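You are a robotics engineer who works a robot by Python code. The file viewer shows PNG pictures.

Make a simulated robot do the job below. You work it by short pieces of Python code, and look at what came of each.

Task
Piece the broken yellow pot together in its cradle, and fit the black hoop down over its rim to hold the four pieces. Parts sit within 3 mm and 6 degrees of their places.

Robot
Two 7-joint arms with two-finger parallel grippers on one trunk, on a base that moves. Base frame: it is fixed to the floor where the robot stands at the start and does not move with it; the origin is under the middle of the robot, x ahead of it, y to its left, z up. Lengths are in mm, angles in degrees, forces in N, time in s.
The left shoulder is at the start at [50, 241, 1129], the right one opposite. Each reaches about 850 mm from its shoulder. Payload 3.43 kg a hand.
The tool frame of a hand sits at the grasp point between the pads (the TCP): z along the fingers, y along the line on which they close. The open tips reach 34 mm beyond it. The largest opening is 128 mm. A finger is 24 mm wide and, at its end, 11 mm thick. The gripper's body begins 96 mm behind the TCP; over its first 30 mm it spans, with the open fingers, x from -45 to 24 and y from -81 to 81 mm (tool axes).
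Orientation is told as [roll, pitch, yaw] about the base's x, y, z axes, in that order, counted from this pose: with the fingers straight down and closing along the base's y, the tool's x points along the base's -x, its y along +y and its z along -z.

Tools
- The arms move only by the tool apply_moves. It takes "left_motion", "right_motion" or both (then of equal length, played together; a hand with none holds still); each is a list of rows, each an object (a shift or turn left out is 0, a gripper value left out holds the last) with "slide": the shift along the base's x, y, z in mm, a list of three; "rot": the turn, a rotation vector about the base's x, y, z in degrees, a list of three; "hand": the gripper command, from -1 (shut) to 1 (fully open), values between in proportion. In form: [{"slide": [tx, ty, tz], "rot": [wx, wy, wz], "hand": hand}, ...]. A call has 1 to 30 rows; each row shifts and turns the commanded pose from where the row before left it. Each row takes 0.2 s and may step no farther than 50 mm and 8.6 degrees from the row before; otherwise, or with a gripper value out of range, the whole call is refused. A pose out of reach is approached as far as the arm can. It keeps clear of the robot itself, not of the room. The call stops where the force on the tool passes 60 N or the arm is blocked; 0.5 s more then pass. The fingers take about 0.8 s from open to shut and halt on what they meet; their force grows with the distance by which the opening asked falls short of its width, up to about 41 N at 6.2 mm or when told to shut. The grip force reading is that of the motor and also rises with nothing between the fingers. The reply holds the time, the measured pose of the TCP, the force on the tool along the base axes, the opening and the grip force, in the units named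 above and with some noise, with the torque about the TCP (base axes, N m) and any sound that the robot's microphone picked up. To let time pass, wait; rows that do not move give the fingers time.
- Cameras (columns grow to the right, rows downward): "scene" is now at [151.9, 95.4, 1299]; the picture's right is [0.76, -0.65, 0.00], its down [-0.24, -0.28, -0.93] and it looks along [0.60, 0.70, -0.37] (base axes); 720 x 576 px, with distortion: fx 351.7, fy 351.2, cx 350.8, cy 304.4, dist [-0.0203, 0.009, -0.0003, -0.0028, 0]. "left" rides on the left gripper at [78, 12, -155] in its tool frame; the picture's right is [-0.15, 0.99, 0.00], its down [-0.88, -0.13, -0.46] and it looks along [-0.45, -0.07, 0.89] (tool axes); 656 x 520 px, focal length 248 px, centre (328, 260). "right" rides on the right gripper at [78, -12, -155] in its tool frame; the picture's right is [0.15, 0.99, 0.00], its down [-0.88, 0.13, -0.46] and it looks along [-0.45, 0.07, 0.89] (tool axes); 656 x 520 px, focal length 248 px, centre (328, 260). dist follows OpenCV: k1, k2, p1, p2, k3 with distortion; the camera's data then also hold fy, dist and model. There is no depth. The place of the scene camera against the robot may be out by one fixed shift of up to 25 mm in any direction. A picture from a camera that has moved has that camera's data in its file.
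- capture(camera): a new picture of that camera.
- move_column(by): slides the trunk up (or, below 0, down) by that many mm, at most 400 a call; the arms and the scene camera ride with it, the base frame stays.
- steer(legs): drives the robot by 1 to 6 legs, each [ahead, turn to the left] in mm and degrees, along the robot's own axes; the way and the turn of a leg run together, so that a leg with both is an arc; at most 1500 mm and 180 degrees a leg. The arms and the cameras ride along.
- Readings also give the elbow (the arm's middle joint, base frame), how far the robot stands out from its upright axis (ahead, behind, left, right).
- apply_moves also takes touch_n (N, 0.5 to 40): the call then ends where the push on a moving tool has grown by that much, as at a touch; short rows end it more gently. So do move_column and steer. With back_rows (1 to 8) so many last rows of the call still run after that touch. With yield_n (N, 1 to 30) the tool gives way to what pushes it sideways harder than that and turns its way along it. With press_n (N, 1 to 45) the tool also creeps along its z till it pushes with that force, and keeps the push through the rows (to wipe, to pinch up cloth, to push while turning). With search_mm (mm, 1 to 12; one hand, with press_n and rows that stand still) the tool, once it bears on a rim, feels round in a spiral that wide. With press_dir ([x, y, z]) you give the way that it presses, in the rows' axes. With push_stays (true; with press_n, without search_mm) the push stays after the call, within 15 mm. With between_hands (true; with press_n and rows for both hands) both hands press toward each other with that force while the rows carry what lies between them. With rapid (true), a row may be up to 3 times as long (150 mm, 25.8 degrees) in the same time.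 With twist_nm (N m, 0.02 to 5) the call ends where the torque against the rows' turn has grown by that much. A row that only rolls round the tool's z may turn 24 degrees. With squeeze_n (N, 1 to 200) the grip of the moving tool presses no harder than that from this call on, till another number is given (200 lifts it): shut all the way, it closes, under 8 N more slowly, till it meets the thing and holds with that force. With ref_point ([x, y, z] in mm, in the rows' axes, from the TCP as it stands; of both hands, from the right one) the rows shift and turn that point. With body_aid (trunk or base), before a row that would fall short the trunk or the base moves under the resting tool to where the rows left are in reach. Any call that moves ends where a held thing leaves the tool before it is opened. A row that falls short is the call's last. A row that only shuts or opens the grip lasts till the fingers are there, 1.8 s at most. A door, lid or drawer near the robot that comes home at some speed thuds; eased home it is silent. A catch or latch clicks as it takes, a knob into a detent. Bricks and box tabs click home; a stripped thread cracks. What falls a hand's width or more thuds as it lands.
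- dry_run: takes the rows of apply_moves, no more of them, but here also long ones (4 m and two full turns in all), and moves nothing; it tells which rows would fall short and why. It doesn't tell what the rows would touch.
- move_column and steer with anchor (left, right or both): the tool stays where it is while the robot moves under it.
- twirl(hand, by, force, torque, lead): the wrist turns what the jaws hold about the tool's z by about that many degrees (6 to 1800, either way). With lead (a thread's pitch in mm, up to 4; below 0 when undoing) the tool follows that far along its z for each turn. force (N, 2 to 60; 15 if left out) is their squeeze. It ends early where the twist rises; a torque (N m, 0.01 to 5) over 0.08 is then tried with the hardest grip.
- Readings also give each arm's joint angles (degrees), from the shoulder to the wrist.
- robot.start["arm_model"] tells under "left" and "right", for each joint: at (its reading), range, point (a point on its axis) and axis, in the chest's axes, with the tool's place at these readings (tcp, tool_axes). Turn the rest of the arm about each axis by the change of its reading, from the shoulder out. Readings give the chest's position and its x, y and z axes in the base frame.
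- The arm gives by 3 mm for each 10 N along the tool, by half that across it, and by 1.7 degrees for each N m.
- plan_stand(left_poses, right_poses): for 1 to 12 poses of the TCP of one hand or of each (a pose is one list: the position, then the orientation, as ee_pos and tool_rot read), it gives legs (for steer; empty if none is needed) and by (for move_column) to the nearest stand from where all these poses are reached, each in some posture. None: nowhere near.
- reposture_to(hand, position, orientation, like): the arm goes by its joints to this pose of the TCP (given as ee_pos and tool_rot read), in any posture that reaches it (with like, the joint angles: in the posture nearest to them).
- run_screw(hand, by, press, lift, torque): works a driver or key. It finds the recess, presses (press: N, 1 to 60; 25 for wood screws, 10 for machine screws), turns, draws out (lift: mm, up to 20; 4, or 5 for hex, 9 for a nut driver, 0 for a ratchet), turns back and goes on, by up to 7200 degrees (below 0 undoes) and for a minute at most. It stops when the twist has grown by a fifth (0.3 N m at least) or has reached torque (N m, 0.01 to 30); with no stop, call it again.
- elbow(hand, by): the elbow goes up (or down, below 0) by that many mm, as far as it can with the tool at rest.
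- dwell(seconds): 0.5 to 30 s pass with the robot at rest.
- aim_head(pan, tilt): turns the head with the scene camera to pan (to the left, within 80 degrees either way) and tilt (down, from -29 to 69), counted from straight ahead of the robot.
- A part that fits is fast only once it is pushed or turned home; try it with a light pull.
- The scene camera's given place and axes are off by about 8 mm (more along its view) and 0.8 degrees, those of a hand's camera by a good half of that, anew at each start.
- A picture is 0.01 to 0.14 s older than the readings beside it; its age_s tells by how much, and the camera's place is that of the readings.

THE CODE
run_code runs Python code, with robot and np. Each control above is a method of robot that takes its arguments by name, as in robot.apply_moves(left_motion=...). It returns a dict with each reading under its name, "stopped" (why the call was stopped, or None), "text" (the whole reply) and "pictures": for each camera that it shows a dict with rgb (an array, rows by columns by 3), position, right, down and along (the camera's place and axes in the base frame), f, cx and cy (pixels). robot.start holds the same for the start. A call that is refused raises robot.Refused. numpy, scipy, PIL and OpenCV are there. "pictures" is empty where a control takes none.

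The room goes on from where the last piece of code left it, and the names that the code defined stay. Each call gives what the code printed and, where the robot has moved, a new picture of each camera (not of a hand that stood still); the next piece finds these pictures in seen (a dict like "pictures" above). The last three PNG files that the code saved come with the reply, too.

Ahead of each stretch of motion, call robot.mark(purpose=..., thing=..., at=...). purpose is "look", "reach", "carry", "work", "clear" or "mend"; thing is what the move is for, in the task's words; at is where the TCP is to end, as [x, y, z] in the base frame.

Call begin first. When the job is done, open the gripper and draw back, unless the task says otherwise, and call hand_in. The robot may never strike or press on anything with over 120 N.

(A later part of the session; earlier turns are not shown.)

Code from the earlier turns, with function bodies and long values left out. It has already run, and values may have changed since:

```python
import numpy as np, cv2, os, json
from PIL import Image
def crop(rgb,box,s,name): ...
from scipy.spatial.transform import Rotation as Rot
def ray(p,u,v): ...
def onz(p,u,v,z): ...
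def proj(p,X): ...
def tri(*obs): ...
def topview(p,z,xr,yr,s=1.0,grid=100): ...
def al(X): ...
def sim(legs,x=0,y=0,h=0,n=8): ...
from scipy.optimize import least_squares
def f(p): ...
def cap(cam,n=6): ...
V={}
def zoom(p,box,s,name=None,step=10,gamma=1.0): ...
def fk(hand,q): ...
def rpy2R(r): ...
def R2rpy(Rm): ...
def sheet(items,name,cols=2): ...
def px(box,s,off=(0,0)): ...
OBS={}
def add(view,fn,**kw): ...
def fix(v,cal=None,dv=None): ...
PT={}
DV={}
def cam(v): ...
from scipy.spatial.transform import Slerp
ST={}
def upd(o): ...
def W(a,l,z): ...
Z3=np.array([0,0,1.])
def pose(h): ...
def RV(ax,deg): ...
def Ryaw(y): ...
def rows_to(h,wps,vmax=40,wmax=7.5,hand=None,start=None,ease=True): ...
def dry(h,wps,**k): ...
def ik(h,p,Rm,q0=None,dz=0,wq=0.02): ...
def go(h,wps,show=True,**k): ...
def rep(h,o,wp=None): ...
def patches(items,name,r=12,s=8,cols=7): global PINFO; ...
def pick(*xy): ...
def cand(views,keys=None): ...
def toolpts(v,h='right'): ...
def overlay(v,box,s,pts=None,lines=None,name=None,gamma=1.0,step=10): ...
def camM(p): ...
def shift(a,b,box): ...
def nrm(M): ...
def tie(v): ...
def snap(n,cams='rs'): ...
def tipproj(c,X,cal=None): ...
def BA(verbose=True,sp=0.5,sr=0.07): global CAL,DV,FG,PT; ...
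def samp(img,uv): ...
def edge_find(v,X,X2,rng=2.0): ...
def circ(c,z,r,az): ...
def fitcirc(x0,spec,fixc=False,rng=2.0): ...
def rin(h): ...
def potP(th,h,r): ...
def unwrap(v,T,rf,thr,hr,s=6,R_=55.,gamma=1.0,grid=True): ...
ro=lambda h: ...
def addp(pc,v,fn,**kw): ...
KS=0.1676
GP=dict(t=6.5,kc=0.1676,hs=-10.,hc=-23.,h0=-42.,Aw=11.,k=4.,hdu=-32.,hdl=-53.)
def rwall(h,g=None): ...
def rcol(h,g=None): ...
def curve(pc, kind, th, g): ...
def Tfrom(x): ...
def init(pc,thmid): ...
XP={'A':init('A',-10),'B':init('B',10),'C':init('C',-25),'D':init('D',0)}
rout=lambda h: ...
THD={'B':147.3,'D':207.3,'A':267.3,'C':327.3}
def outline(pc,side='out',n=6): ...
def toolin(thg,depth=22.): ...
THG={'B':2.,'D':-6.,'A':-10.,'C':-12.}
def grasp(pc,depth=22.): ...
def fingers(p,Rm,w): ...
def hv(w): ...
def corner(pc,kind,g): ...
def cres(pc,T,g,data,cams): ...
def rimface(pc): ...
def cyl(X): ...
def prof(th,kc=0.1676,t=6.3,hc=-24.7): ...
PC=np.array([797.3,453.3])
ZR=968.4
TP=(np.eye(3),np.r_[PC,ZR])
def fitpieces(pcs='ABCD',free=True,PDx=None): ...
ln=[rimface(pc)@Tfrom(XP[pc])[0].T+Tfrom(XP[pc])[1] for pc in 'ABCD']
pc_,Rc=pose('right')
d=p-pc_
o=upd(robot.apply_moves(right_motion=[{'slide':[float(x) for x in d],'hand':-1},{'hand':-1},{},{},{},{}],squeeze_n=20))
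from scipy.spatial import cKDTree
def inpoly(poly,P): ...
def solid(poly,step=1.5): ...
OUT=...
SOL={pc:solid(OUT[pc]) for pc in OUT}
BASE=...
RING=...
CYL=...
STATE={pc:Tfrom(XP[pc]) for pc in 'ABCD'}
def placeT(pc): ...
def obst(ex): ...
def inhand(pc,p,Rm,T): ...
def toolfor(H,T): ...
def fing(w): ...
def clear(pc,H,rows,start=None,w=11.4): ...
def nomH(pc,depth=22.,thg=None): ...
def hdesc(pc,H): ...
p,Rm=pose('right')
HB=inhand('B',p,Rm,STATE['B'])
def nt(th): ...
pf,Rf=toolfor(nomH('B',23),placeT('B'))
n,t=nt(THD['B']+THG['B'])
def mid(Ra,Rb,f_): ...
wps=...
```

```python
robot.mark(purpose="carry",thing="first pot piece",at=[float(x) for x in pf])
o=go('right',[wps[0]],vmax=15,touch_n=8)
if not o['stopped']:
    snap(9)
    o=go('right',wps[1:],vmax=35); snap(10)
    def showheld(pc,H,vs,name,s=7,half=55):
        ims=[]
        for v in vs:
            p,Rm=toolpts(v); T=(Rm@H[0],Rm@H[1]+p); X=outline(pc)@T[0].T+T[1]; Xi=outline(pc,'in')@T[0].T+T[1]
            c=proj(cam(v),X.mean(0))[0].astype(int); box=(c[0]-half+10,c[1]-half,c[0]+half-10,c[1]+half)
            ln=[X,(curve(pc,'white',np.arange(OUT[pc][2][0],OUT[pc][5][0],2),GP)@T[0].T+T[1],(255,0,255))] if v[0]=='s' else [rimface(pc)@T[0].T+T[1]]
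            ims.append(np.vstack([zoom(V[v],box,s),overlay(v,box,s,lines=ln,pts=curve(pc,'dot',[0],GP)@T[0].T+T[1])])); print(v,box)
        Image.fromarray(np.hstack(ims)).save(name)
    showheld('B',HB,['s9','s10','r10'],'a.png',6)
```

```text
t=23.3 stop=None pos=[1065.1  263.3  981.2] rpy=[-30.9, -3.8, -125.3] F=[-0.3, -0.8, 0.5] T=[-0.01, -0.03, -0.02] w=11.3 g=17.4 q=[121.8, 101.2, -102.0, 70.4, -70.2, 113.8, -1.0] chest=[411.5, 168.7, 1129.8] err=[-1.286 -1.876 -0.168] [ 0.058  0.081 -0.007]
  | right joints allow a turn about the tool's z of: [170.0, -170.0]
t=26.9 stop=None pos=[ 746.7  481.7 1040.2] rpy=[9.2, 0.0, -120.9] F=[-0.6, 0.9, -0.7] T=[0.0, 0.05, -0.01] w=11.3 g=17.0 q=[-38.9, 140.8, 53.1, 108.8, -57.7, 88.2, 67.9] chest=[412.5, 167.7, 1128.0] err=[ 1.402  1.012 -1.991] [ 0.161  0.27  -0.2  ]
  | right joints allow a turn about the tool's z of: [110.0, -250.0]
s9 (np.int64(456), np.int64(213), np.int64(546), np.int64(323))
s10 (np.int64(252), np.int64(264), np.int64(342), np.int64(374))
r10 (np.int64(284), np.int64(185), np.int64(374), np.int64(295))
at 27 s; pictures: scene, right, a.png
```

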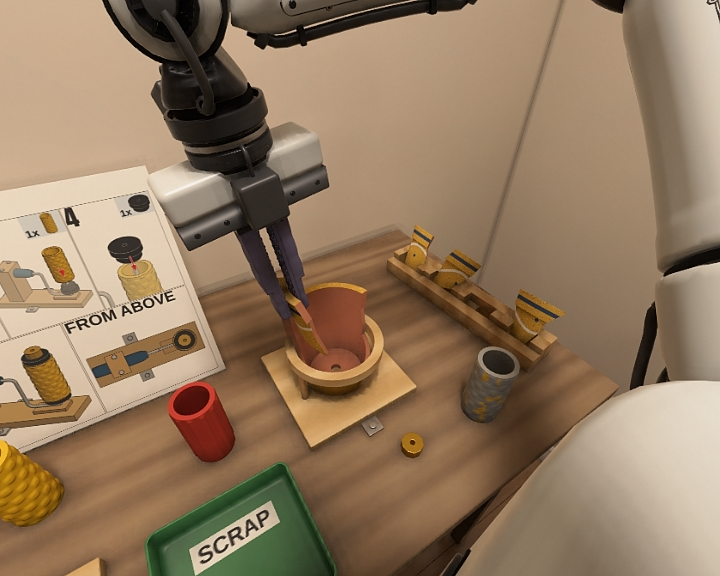

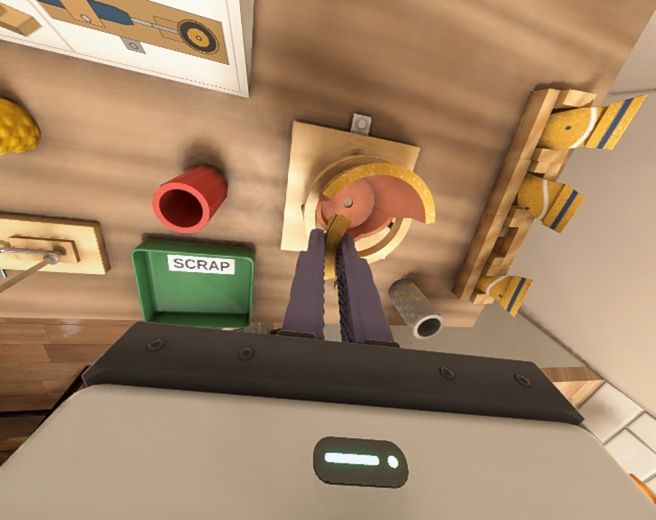

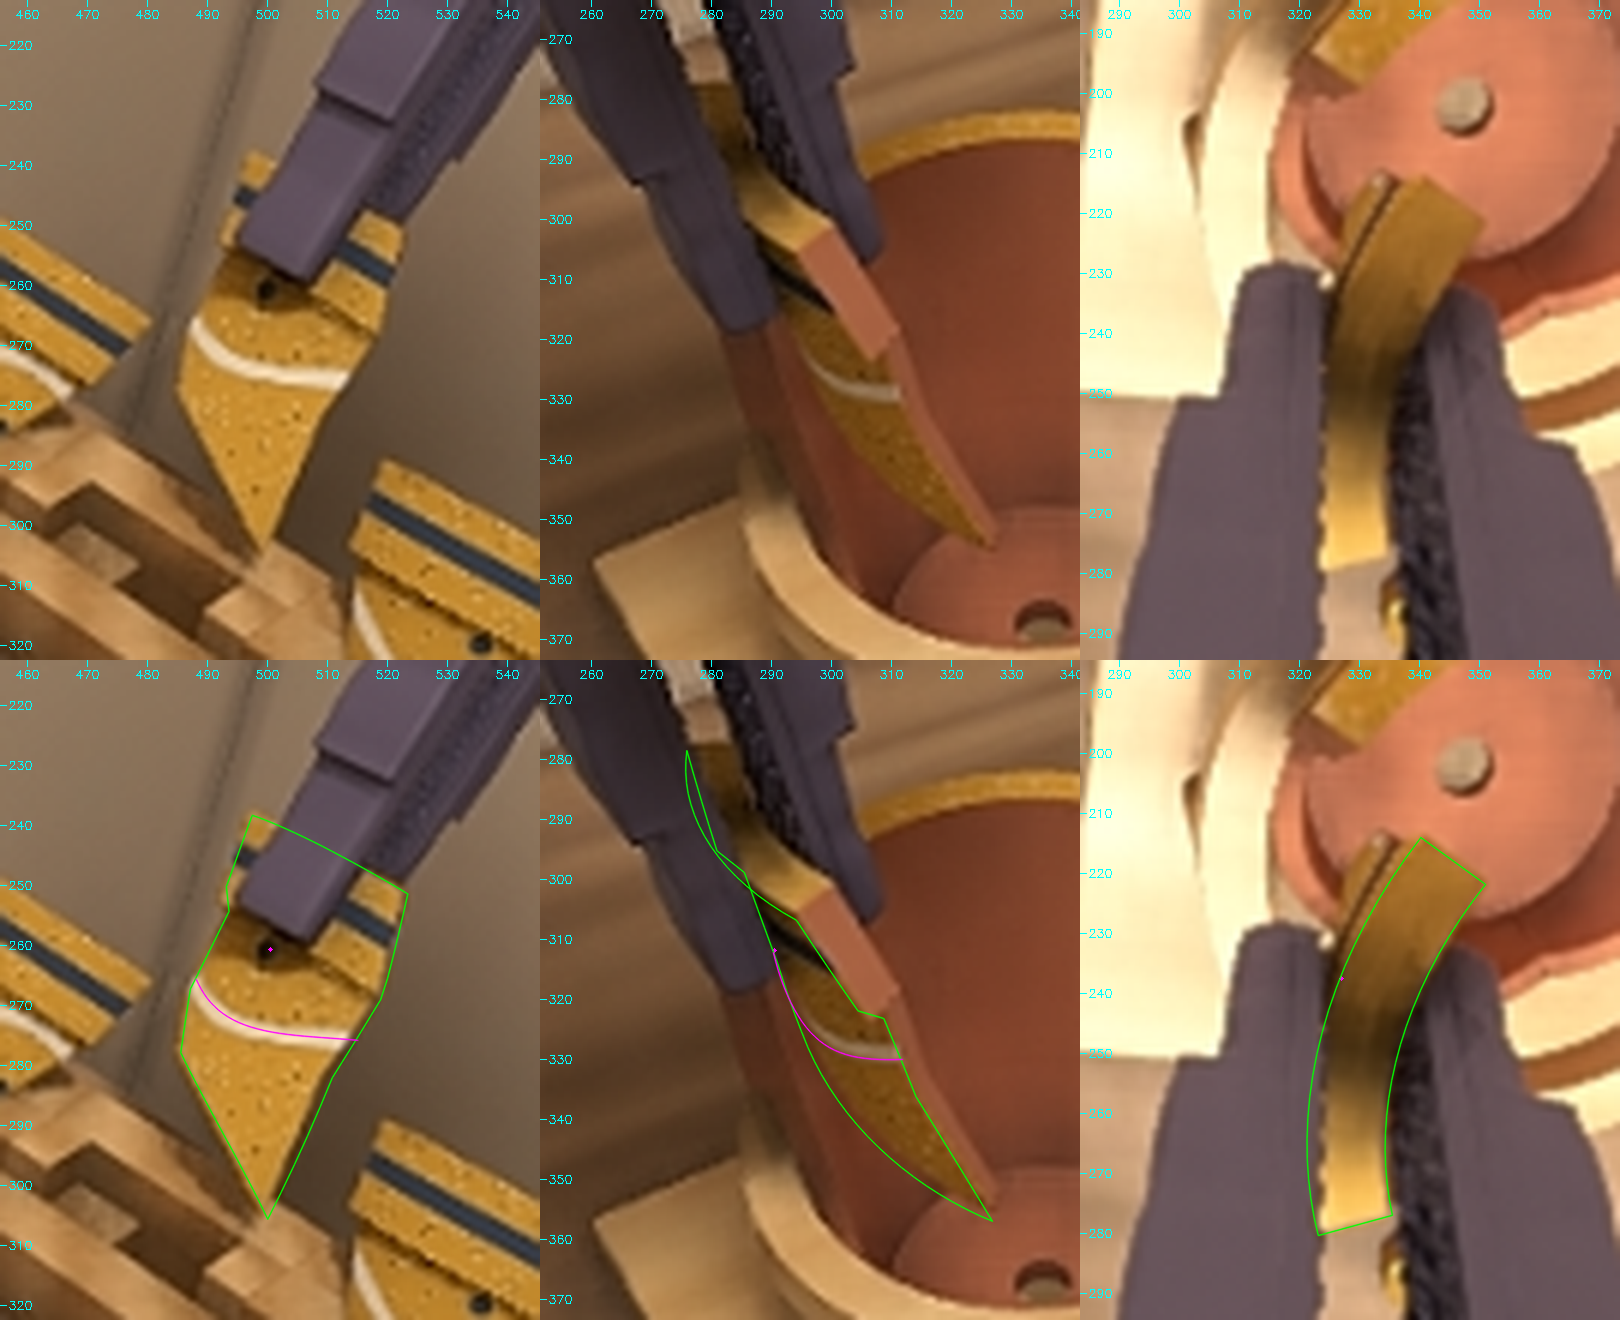

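```python
patches(cand(['r10'])+cand(['s10'],['bFL','bFR','brass','rimRo','lTR','lBR','dotA']),'a.png')
zoom(V['r10'],(450,80,656,325),5,'b.png');
```

```text
at 27 s; pictures: a.png, b.png
```

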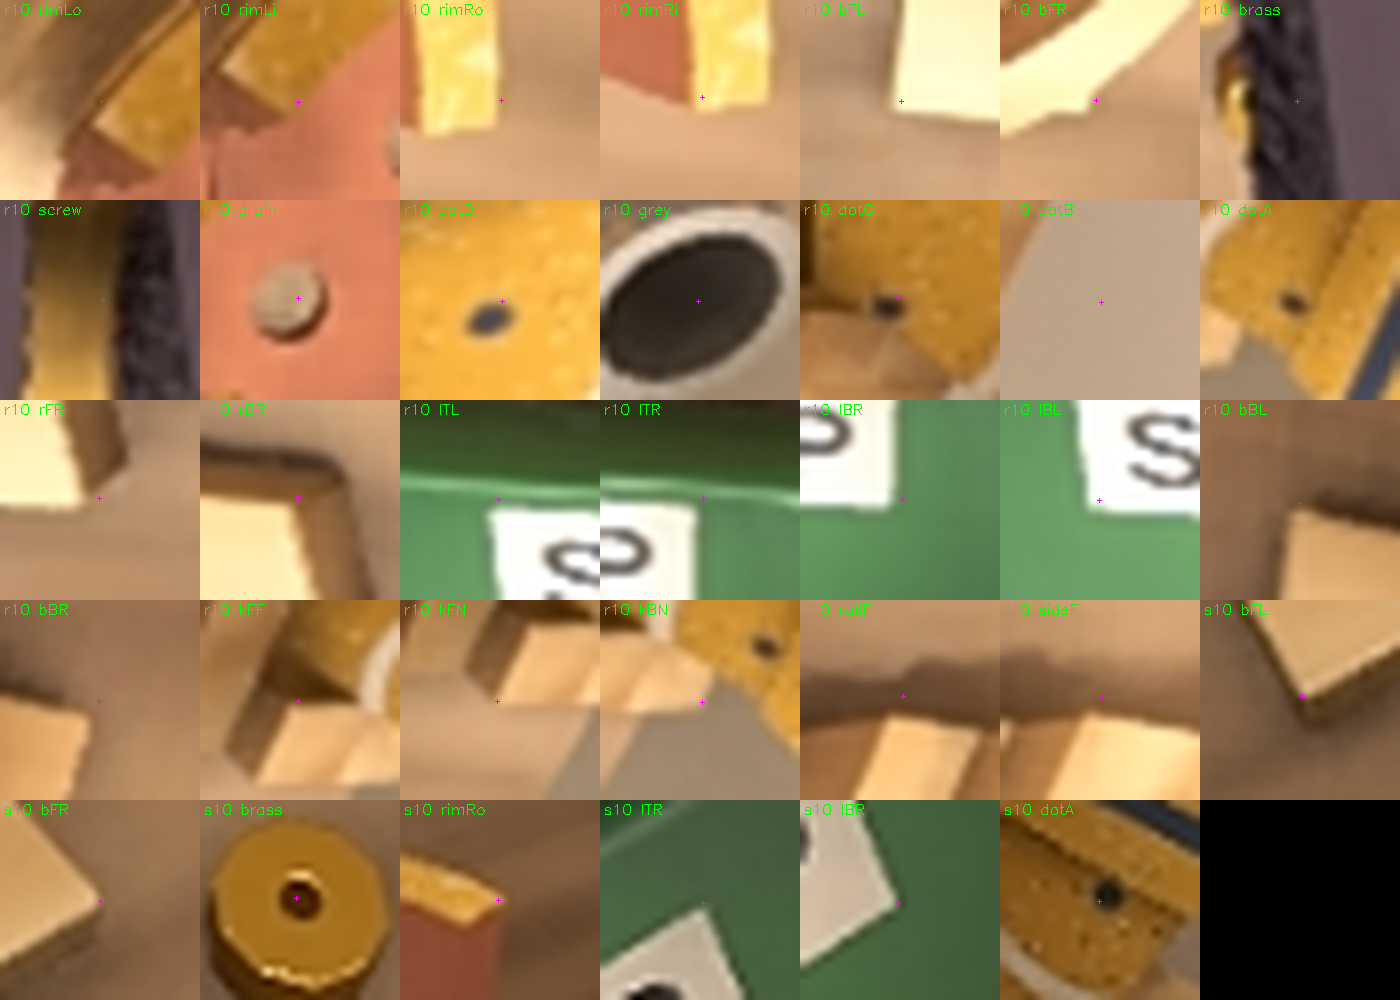

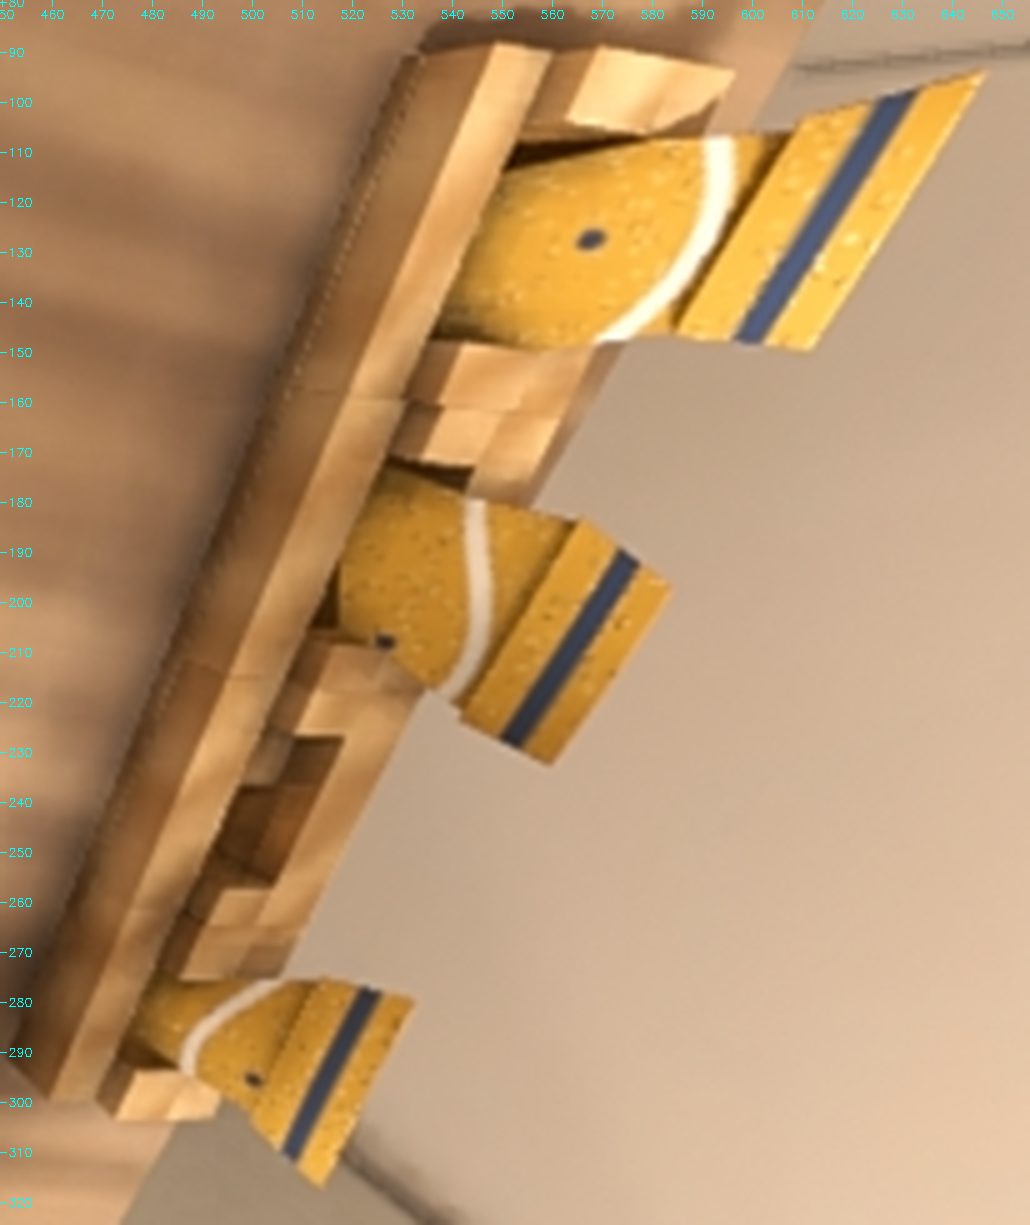

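```python
pick((292,121),(497,125),(696,112),(893,109),(290,302),(489,319),(690,308),(888,307),(1293,302),(82,508),(291,504),(489,509),(697,507),(893,507),(1090,512),(1293,511),(90,718),(289,706),(499,702),(890,714),(1089,712),(1304,700),(103,902),(300,899),(705,907),(900,905))
OBS['rimLi']['r10']=(OBS['rimLi']['r10'][0],OBS['rimLi']['r10'][1]); OBS['rimLi'].pop('r10')
BA(['rimLi','rimRi','bFL','bFR','bBR','bBL','drain','dotD','dotA','kBN'])
for v in DV: print(v,DV[v].round(2))
for v in('r2','r3','r4','r5','r6','r7','r8','r9','r10'):
    print(v,(V[v]['given']['position']-V[v]['position']).round(1),Rot.from_matrix(camM(V[v]['given'])@camM(V[v]).T).as_rotvec(degrees=True).round(2))
```

```text
cost 81.8028039665363 260 finger [-0.399  0.874  0.089]
s [-11.92  -1.17 -11.19  -0.06  -0.21  -0.06   2.57   2.95   9.1 ] +- [1.49 5.1  3.45 0.11 0.11 0.07 1.01 1.66 6.02]
l [ 2.98 -0.61  4.45 -0.14  0.04 -0.12] +- [0.53 0.74 1.11 0.15 0.13 0.1 ]
r [-2.67 -3.78 -1.14 -0.21  0.51  0.2 ] +- [0.28 0.54 0.98 0.07 0.06 0.06]
rimLi [769.7 501.5 968.4] [ 836.6 -379.7] [0.4 0.4 1. ] {'s1': 0.3, 'r1': 0.2, 'r3': 0.1, 'r2': 0.1, 'r6': 0.1}
rimRi [849.8 436.9 968.8] [ 825.1 -482. ] [0.4 0.3 1. ] {'s1': 0.4, 'r1': 0.5, 's0': 0.6, 'r3': 0.3, 'r6': 0.1, 'r10': 0.2}
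bFL [680.3 427.3 852.5] [ 725.9 -344.2] [0.4 0.4 1.1] {'s1': 0.4, 'r1': 0.6, 'l0': 0.2, 's0': 0.3, 'r3': 0.2, 'r2': 0.7, 's3': 0.4, 's4': 0.3, 'r10': 0.2, 's10': 0.2}
bFR [822.7 336.4 852.2] [ 725.8 -513.1] [0.4 0.4 1. ] {'s1': 0.5, 'r1': 0.8, 's0': 0.2, 'r3': 0.4, 'r4': 0.6, 'r6': 0.2, 's10': 0.1}
drain [796.8 453.1 862.1] [ 810.2 -428.5] [0.5 0.4 1.3] {'s1': 0.1, 'r1': 0.3, 'r3': 0.1, 'r2': 0.2, 'r10': 0.4}
dotD [1089.4  431.7  886.8] [ 949.5 -686.8] [1.1 0.5 1.3] {'s1': 0.2, 'r1': 0.2, 's0': 0.4, 'r4': 0.1, 'r10': 0.1}
dotA [979.  204.1 901.7] [ 698.1 -716. ] [1.  0.6 1.2] {'s1': 0.1, 's0': 0.1, 'r10': 0.0}
bBL [771.1 569.8 852.6] [ 894.9 -344.2] [0.5 0.4 1.1] {'s0': 0.2, 's1': 0.2, 'r3': 0.2, 'r2': 0.3, 'r6': 0.1, 'r10': 0.2}
bBR [913.7 478.7 852.2] [ 894.7 -513.3] [0.5 0.5 1.1] {'r4': 0.2, 'r6': 0.2, 'r10': 0.5}
kBN [978.  166.  880.1] [ 665.5 -735.7] [0.7 0.6 1. ] {'s5': 0.3, 'r2': 0.3, 's0': 0.4, 'r6': 0.2}
[ 0.3  0.1  0.4 -0.8 -0.2 -0.   0.6  1.2  0.6 -0.7 -0.4  0.6 -0.1 -0.5  0.2  0.4  0.4 -0.5 -1.  -0.4  0.8 -0.2  0.5  1.2  2.7  0.4 -0.5 -0.1]
l0 [ 0.19 -0.84 -0.45 -0.02 -0.01 -0.03]
l1 [-0.01  0.19  0.07  0.01 -0.01  0.02]
r0 [ 0.35  0.12  0.41  0.05 -0.03 -0.05]
r1 [-0.01  0.06  0.74  0.05 -0.04 -0.12]
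r10 [ 0.48  0.35 -0.38  0.02 -0.08  0.07]
r2 [ 0.58 -0.47 -0.49 -0.03 -0.    0.16]
r3 [-0.06 -0.38 -0.29 -0.02  0.01 -0.  ]
r4 [-0.46  0.22  0.28  0.02  0.04 -0.03]
r6 [-0.21 -0.19  0.12 -0.01  0.05  0.  ]
s0 [-0.14  0.07 -0.52  0.04  0.03  0.13]
s1 [-0.05 -0.02 -0.03 -0.01  0.01  0.  ]
s10 [ 0.04  0.13  0.02  0.01 -0.    0.  ]
s3 [-0.08  0.03 -0.01  0.    0.01  0.  ]
s4 [-0.02 -0.07 -0.06 -0.    0.01 -0.01]
s5 [ 0.11 -0.06  0.14 -0.01 -0.02 -0.  ]
r2 [ 0.2 -2.2  0.1] [ 0.04 -0.21  0.02]
r3 [ 0.2 -0.8  0.3] [-0.04 -0.08  0.02]
r4 [-0.  -1.6  1.1] [-0.   -0.05  0.  ]
r5 [0.4 0.4 0.4] [0.   0.06 0.04]
r6 [-0.4 -0.5 -0.6] [-0.06 -0.   -0.02]
r7 [-0.3 -0.8 -1.1] [ 0.06 -0.1   0.06]
r8 [ 0.7 -1.8 -0.4] [-0.15 -0.05  0.07]
r9 [ 0.7 -0.9 -1. ] [0.01 0.04 0.07]
r10 [ 2.2 -1.3  1.4] [ 0.07 -0.01  0.17]
at 27 s; pictures: none, as the robot has not moved
```

```python
DV['r5']=DV['r4']
print('rim out',fitcirc(list(PC)+[968.6,66],[('r3',-12,105),('s4',-10,115),('r1',-10,115),('r6',-10,100),('r10',-12,60)]))
print('rim in',fitcirc(list(PC)+[968.6,56],[('r3',-12,115),('s4',-10,115),('r1',-10,115),('r6',10,110),('r10',-12,110)]))
print('ring in',fitcirc(list(PC)+[921,53],[('r3',125,320),('s4',150,330),('r2',120,250),('r6',190,320)]))
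def toolcam(v):
    # camera expressed in the tool frame of the right hand
    c=dict(cam(v)); p,Rm=toolpts(v); d=DV.get('r'+v[1:])
    if d is not None:
        c0=fix('r'+v[1:])['position']; D=Rot.from_rotvec(np.radians(d[3:])).as_matrix(); p=c0+d[:3]+D@(p-c0); Rm=D@Rm
    c['position']=Rm.T@(c['position']-p)
    for k in('right','down','along'): c[k]=Rm.T@c[k]
    return c
def fithand(pc,H0,data,sig=(1.5,0.3,1.2,0.4,1.0,1.0)):
    cams={v:toolcam(v) for v,_,_ in data}; c=np.array([0,0,23.]); d0=np.concatenate(hdesc(pc,H0)); Hn=nomH(pc)
    def mk(x):
        D=Rot.from_rotvec(x[3:],degrees=True).as_matrix(); return D@Hn[0],D@(Hn[1]-c)+c+x[:3]
    pri=d0.copy(); pri[1]=0; pri[3]=0
    def f(x): return np.r_[0.5*(x-pri)/sig,cres(pc,mk(x),GP,data,cams)]
    s=least_squares(f,d0,loss='soft_l1',f_scale=0.7); print(pc,'before',d0,'after',s.x.round(2),'rms',np.std(s.fun[6:]).round(2)); return mk(s.x)
def obs(v,fn,**kw): return [(v,k,fn(X,Y)) for k,pts in kw.items() for X,Y in pts]
dat=obs('r10',px((284,185),6,(1080,0)),cL=[(1424,176)],iL=[(1487,221)],iR=[(1391,553)])+obs('s10',px((252,264),6,(540,0)),cR=[(797,251)],iR=[(831,229)],white=[(815,368),(850,388),(890,395)],stripe=[(820,303)])+obs('s9',px((456,213),6),dot=[(266,291)],white=[(197,330),(235,365),(290,377),(340,382)],stripe=[(243,195),(345,248),(385,275)],cL=[(255,150)],cR=[(405,232)])
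HB=fithand('B',HB,dat)
print([cyl(PT[k]) for k in('rimLo','rimLi','rimRo','rimRi')])
showheld('B',HB,['s9','s10','r10'],'a.png',6)
pf,Rf=toolfor(HB,placeT('B')); print(pf,R2rpy(Rf))
wps=[(pf+[0,0,25]-1.0*n+2.5*t,Rf),(pf+[0,0,6]-0.5*n+1.5*t,Rf),(pf,Rf)]
clear('B',HB,rows_to('right',wps,vmax=6))
```

```text
rim out (array([796.88, 453.27, 968.28,  65.6 ]), np.float64(0.26), 183)
rim in (array([796.75, 453.  , 968.63,  55.27]), np.float64(0.22), 204)
ring in (array([797.1 , 453.25, 921.23,  53.84]), np.float64(0.22), 210)
B before [ 0.35 -0.44 -1.51  0.37  0.02  0.03] after [ 1.   -0.24 -0.96 -0.14  0.56  0.26] rms 0.4
[array([119.4,  -0.1,  65.8]), array([119.8,  -0. ,  55.6]), array([343. ,   0.5,  64.5]), array([342.6,   0.4,  55. ])]
s9 (np.int64(455), np.int64(213), np.int64(545), np.int64(323))
s10 (np.int64(252), np.int64(263), np.int64(342), np.int64(373))
r10 (np.int64(284), np.int64(185), np.int64(374), np.int64(295))
[744.094 483.975 980.286] [   9.376   -0.592 -120.531]
[[ 13.6  13.1  11.9  11.   10.3   8.8   7.3   6.5   5.8   5.2   4.6   4.    3.5   3.1   2.7   2.3   1.9   1.5   1.2   0.8   0.6   0.3   0.2   0.1]
 [ 41.1  40.   37.9  35.7  33.5  31.3  29.3  27.3  25.5  23.8  22.4  21.1  20.1  19.3  18.5  17.6  16.6  15.7  14.7  13.8  12.6  11.5  10.8  10.1]
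 [938.5 937.2 934.5 931.8 929.1 926.4 923.7 921.  918.3 915.6 912.9 910.2 907.5 904.8 902.1 899.3 896.6 893.8 891.1 888.4 885.7 883.  881.7 880.4]]
at 27 s; pictures: a.png
```

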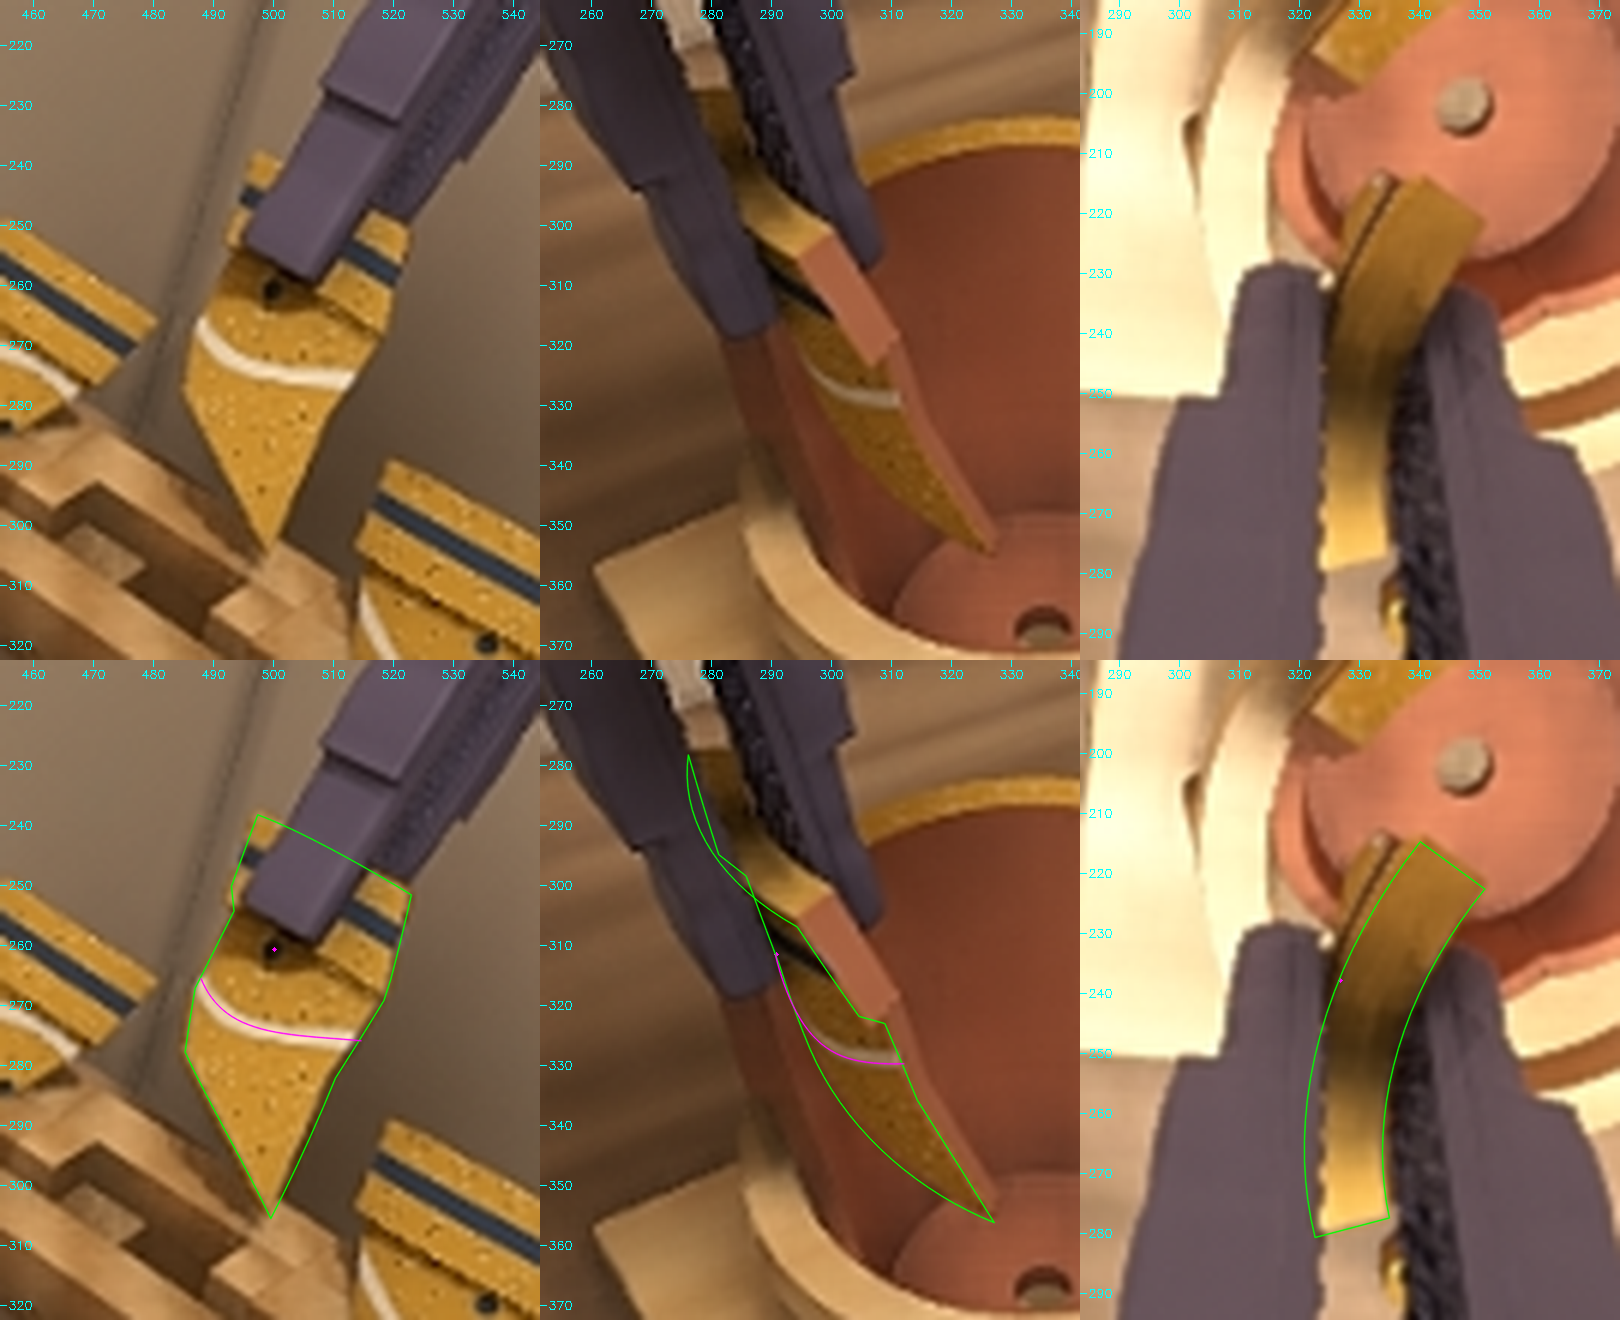

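```python
dP=np.r_[np.array([796.9,453.1])-PC,0]; PC=np.array([796.9,453.1]); TP=(np.eye(3),np.r_[PC,ZR]); BASE=BASE+dP; RING=RING+dP
THD={'B':147.2,'D':207.1,'A':267.0,'C':326.9}
pf,Rf=toolfor(HB,placeT('B'))
o=go('right',[(pf+[0,0,25]-1.0*n+2.5*t,Rf),(pf+[0,0,7]-0.7*n+1.5*t,Rf)],vmax=8,touch_n=3)
snap(11)
def showplace(pc,H,vs,name,s=6,half=65,gamma=0.8):
    ims=[]; az=np.arange(0,361,3.)
    for v in vs:
        p,Rm=toolpts(v); T=(Rm@H[0],Rm@H[1]+p) if H is not None else placeT(pc); X=outline(pc)@T[0].T+T[1]
        c=proj(cam(v),np.r_[PC,ZR-25])[0].astype(int); box=(int(c[0]-half),int(c[1]-half),int(c[0]+half),int(c[1]+half))
        ln=[rimface(pc)@T[0].T+T[1],(circ(PC,ZR,65.6,az[:41]),(255,0,255)),(circ(PC,ZR,55.3,az[:41]),(255,0,255)),(circ(PC,921.2,53.85,az[45:110]),(0,255,255))]+([X] if v[0]=='s' else [])
        ims.append(np.vstack([zoom(V[v],box,s,gamma=gamma),overlay(v,box,s,lines=ln,gamma=gamma)])); print(v,box)
    Image.fromarray(np.hstack(ims)).save(name)
showplace('B',HB,['s11','r11'],'a.png')
p,Rm=pose('right'); print('to seat n,t,z',(p-pf)@n,(p-pf)@t,(p-pf)[2])
```

```text
t=29.6 stop=None pos=[743.9 481.2 989.4] rpy=[9.3, -0.7, -120.3] F=[-0.4, 0.0, -0.6] T=[0.01, 0.0, -0.01] w=11.3 g=17.4 q=[-43.9, 141.0, 50.7, 112.5, -62.1, 81.8, 70.6] chest=[411.5, 168.5, 1128.4] err=[ 0.316 -1.021  2.114] [-0.054  0.12   0.33 ]
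  | right joints allow a turn about the tool's z of: [100.0, -250.0]
s11 (268, 263, 398, 393)
r11 (320, 173, 450, 303)
to seat n,t,z -1.4929115873832473 2.2161297899745227 9.113738569377688
at 30 s; pictures: scene, right, a.png
```

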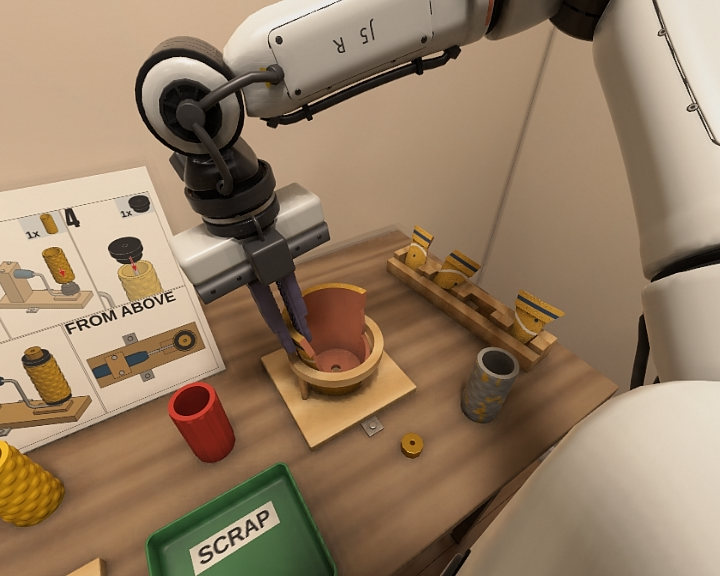

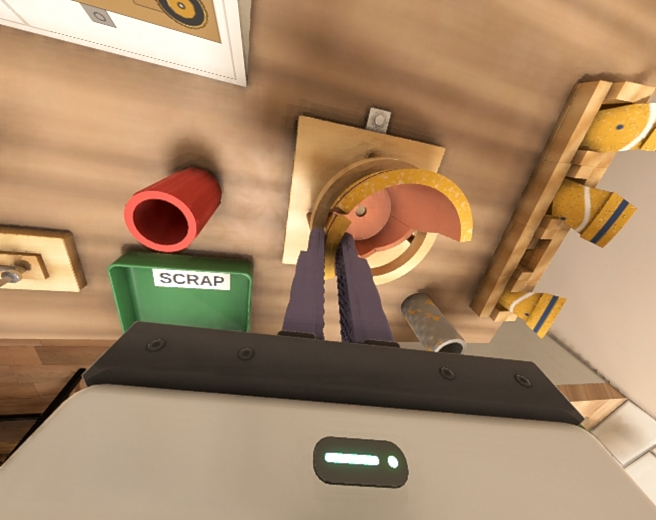

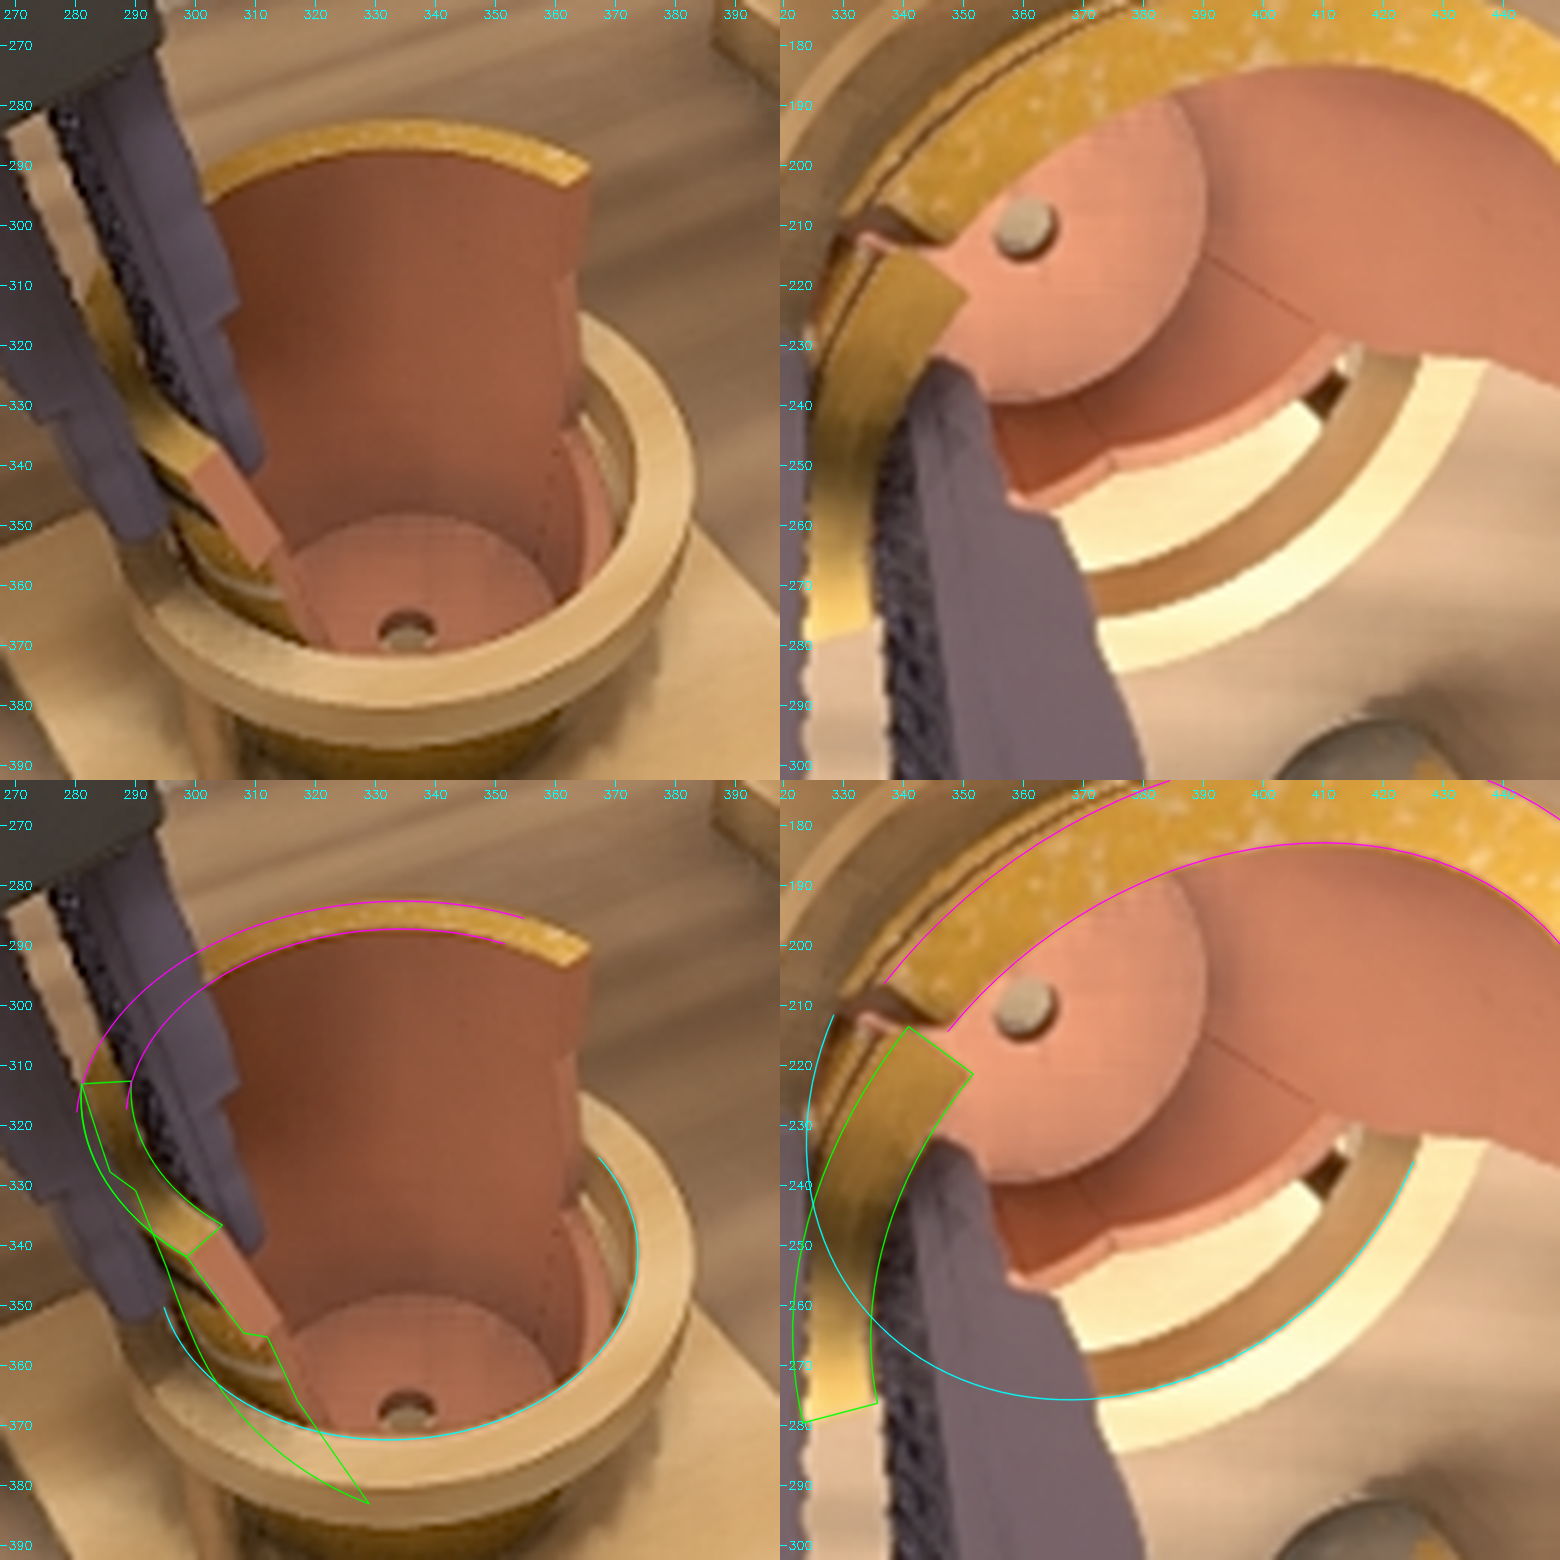

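```python
def seat(pf,Rf,lat=np.zeros(3),over=3.0,tn=3,h='right'):
    p,Rm=pose(h); d=pf+lat-p; dz=d[2]; rv=Rot.from_matrix(Rf@Rm.T).as_rotvec(degrees=True)
    k=max(2,int(np.ceil((-dz-2.5)/2.0)))
    rows=[{'slide':[float(d[0]/k),float(d[1]/k),float((dz+2.5)/k)],'rot':[float(x/k) for x in rv]} for i in range(k)]
    rows+=[{'slide':[0,0,-1.0]} for i in range(int(round(2.5+over)))]
    o=upd(robot.apply_moves(**{h+'_motion':rows},touch_n=tn)); rep(h,o,(pf,Rf)); return o
o=seat(pf,Rf,0.2*t)
snap(12); showplace('B',HB,['s12','r12'],'a.png')
p,Rm=pose('right'); F_=np.array(ST['right_contact_force']); print('to seat n,t,z',(p-pf)@n,(p-pf)@t,(p-pf)[2],'F',F_@n,F_@t,F_[2])
```

```text
t=32.0 stop=stopped in row 9 (right hand): the force on the tool changed by as much as was asked; the commanded pose now lies on the row's line, as far along as the tool got pos=[744.2 484.9 980.6] rpy=[9.4, -0.6, -120.7] F=[-0.1, -1.0, 0.0] T=[0.0, -0.06, 0.04] w=11.3 g=17.5 q=[-44.8, 141.6, 50.0, 112.3, -62.9, 80.6, 71.2] chest=[411.4, 168.5, 1128.3] err=[0.452 1.032 0.314] [-0.019 -0.017 -0.069]
  | right joints allow a turn about the tool's z of: [100.0, -250.0]
  | stopped in row 9 (right hand): the force on the tool changed by as much as was asked; the commanded pose now lies on the row's line, as far along as the tool got
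s12 (268, 263, 398, 393)
r12 (325, 181, 455, 311)
to seat n,t,z 0.1381415274105664 -1.118486490307416 0.31373856937773326 F -0.42455769075191807 0.9109065633880341 0.0
at 32 s; pictures: scene, right, a.png
```

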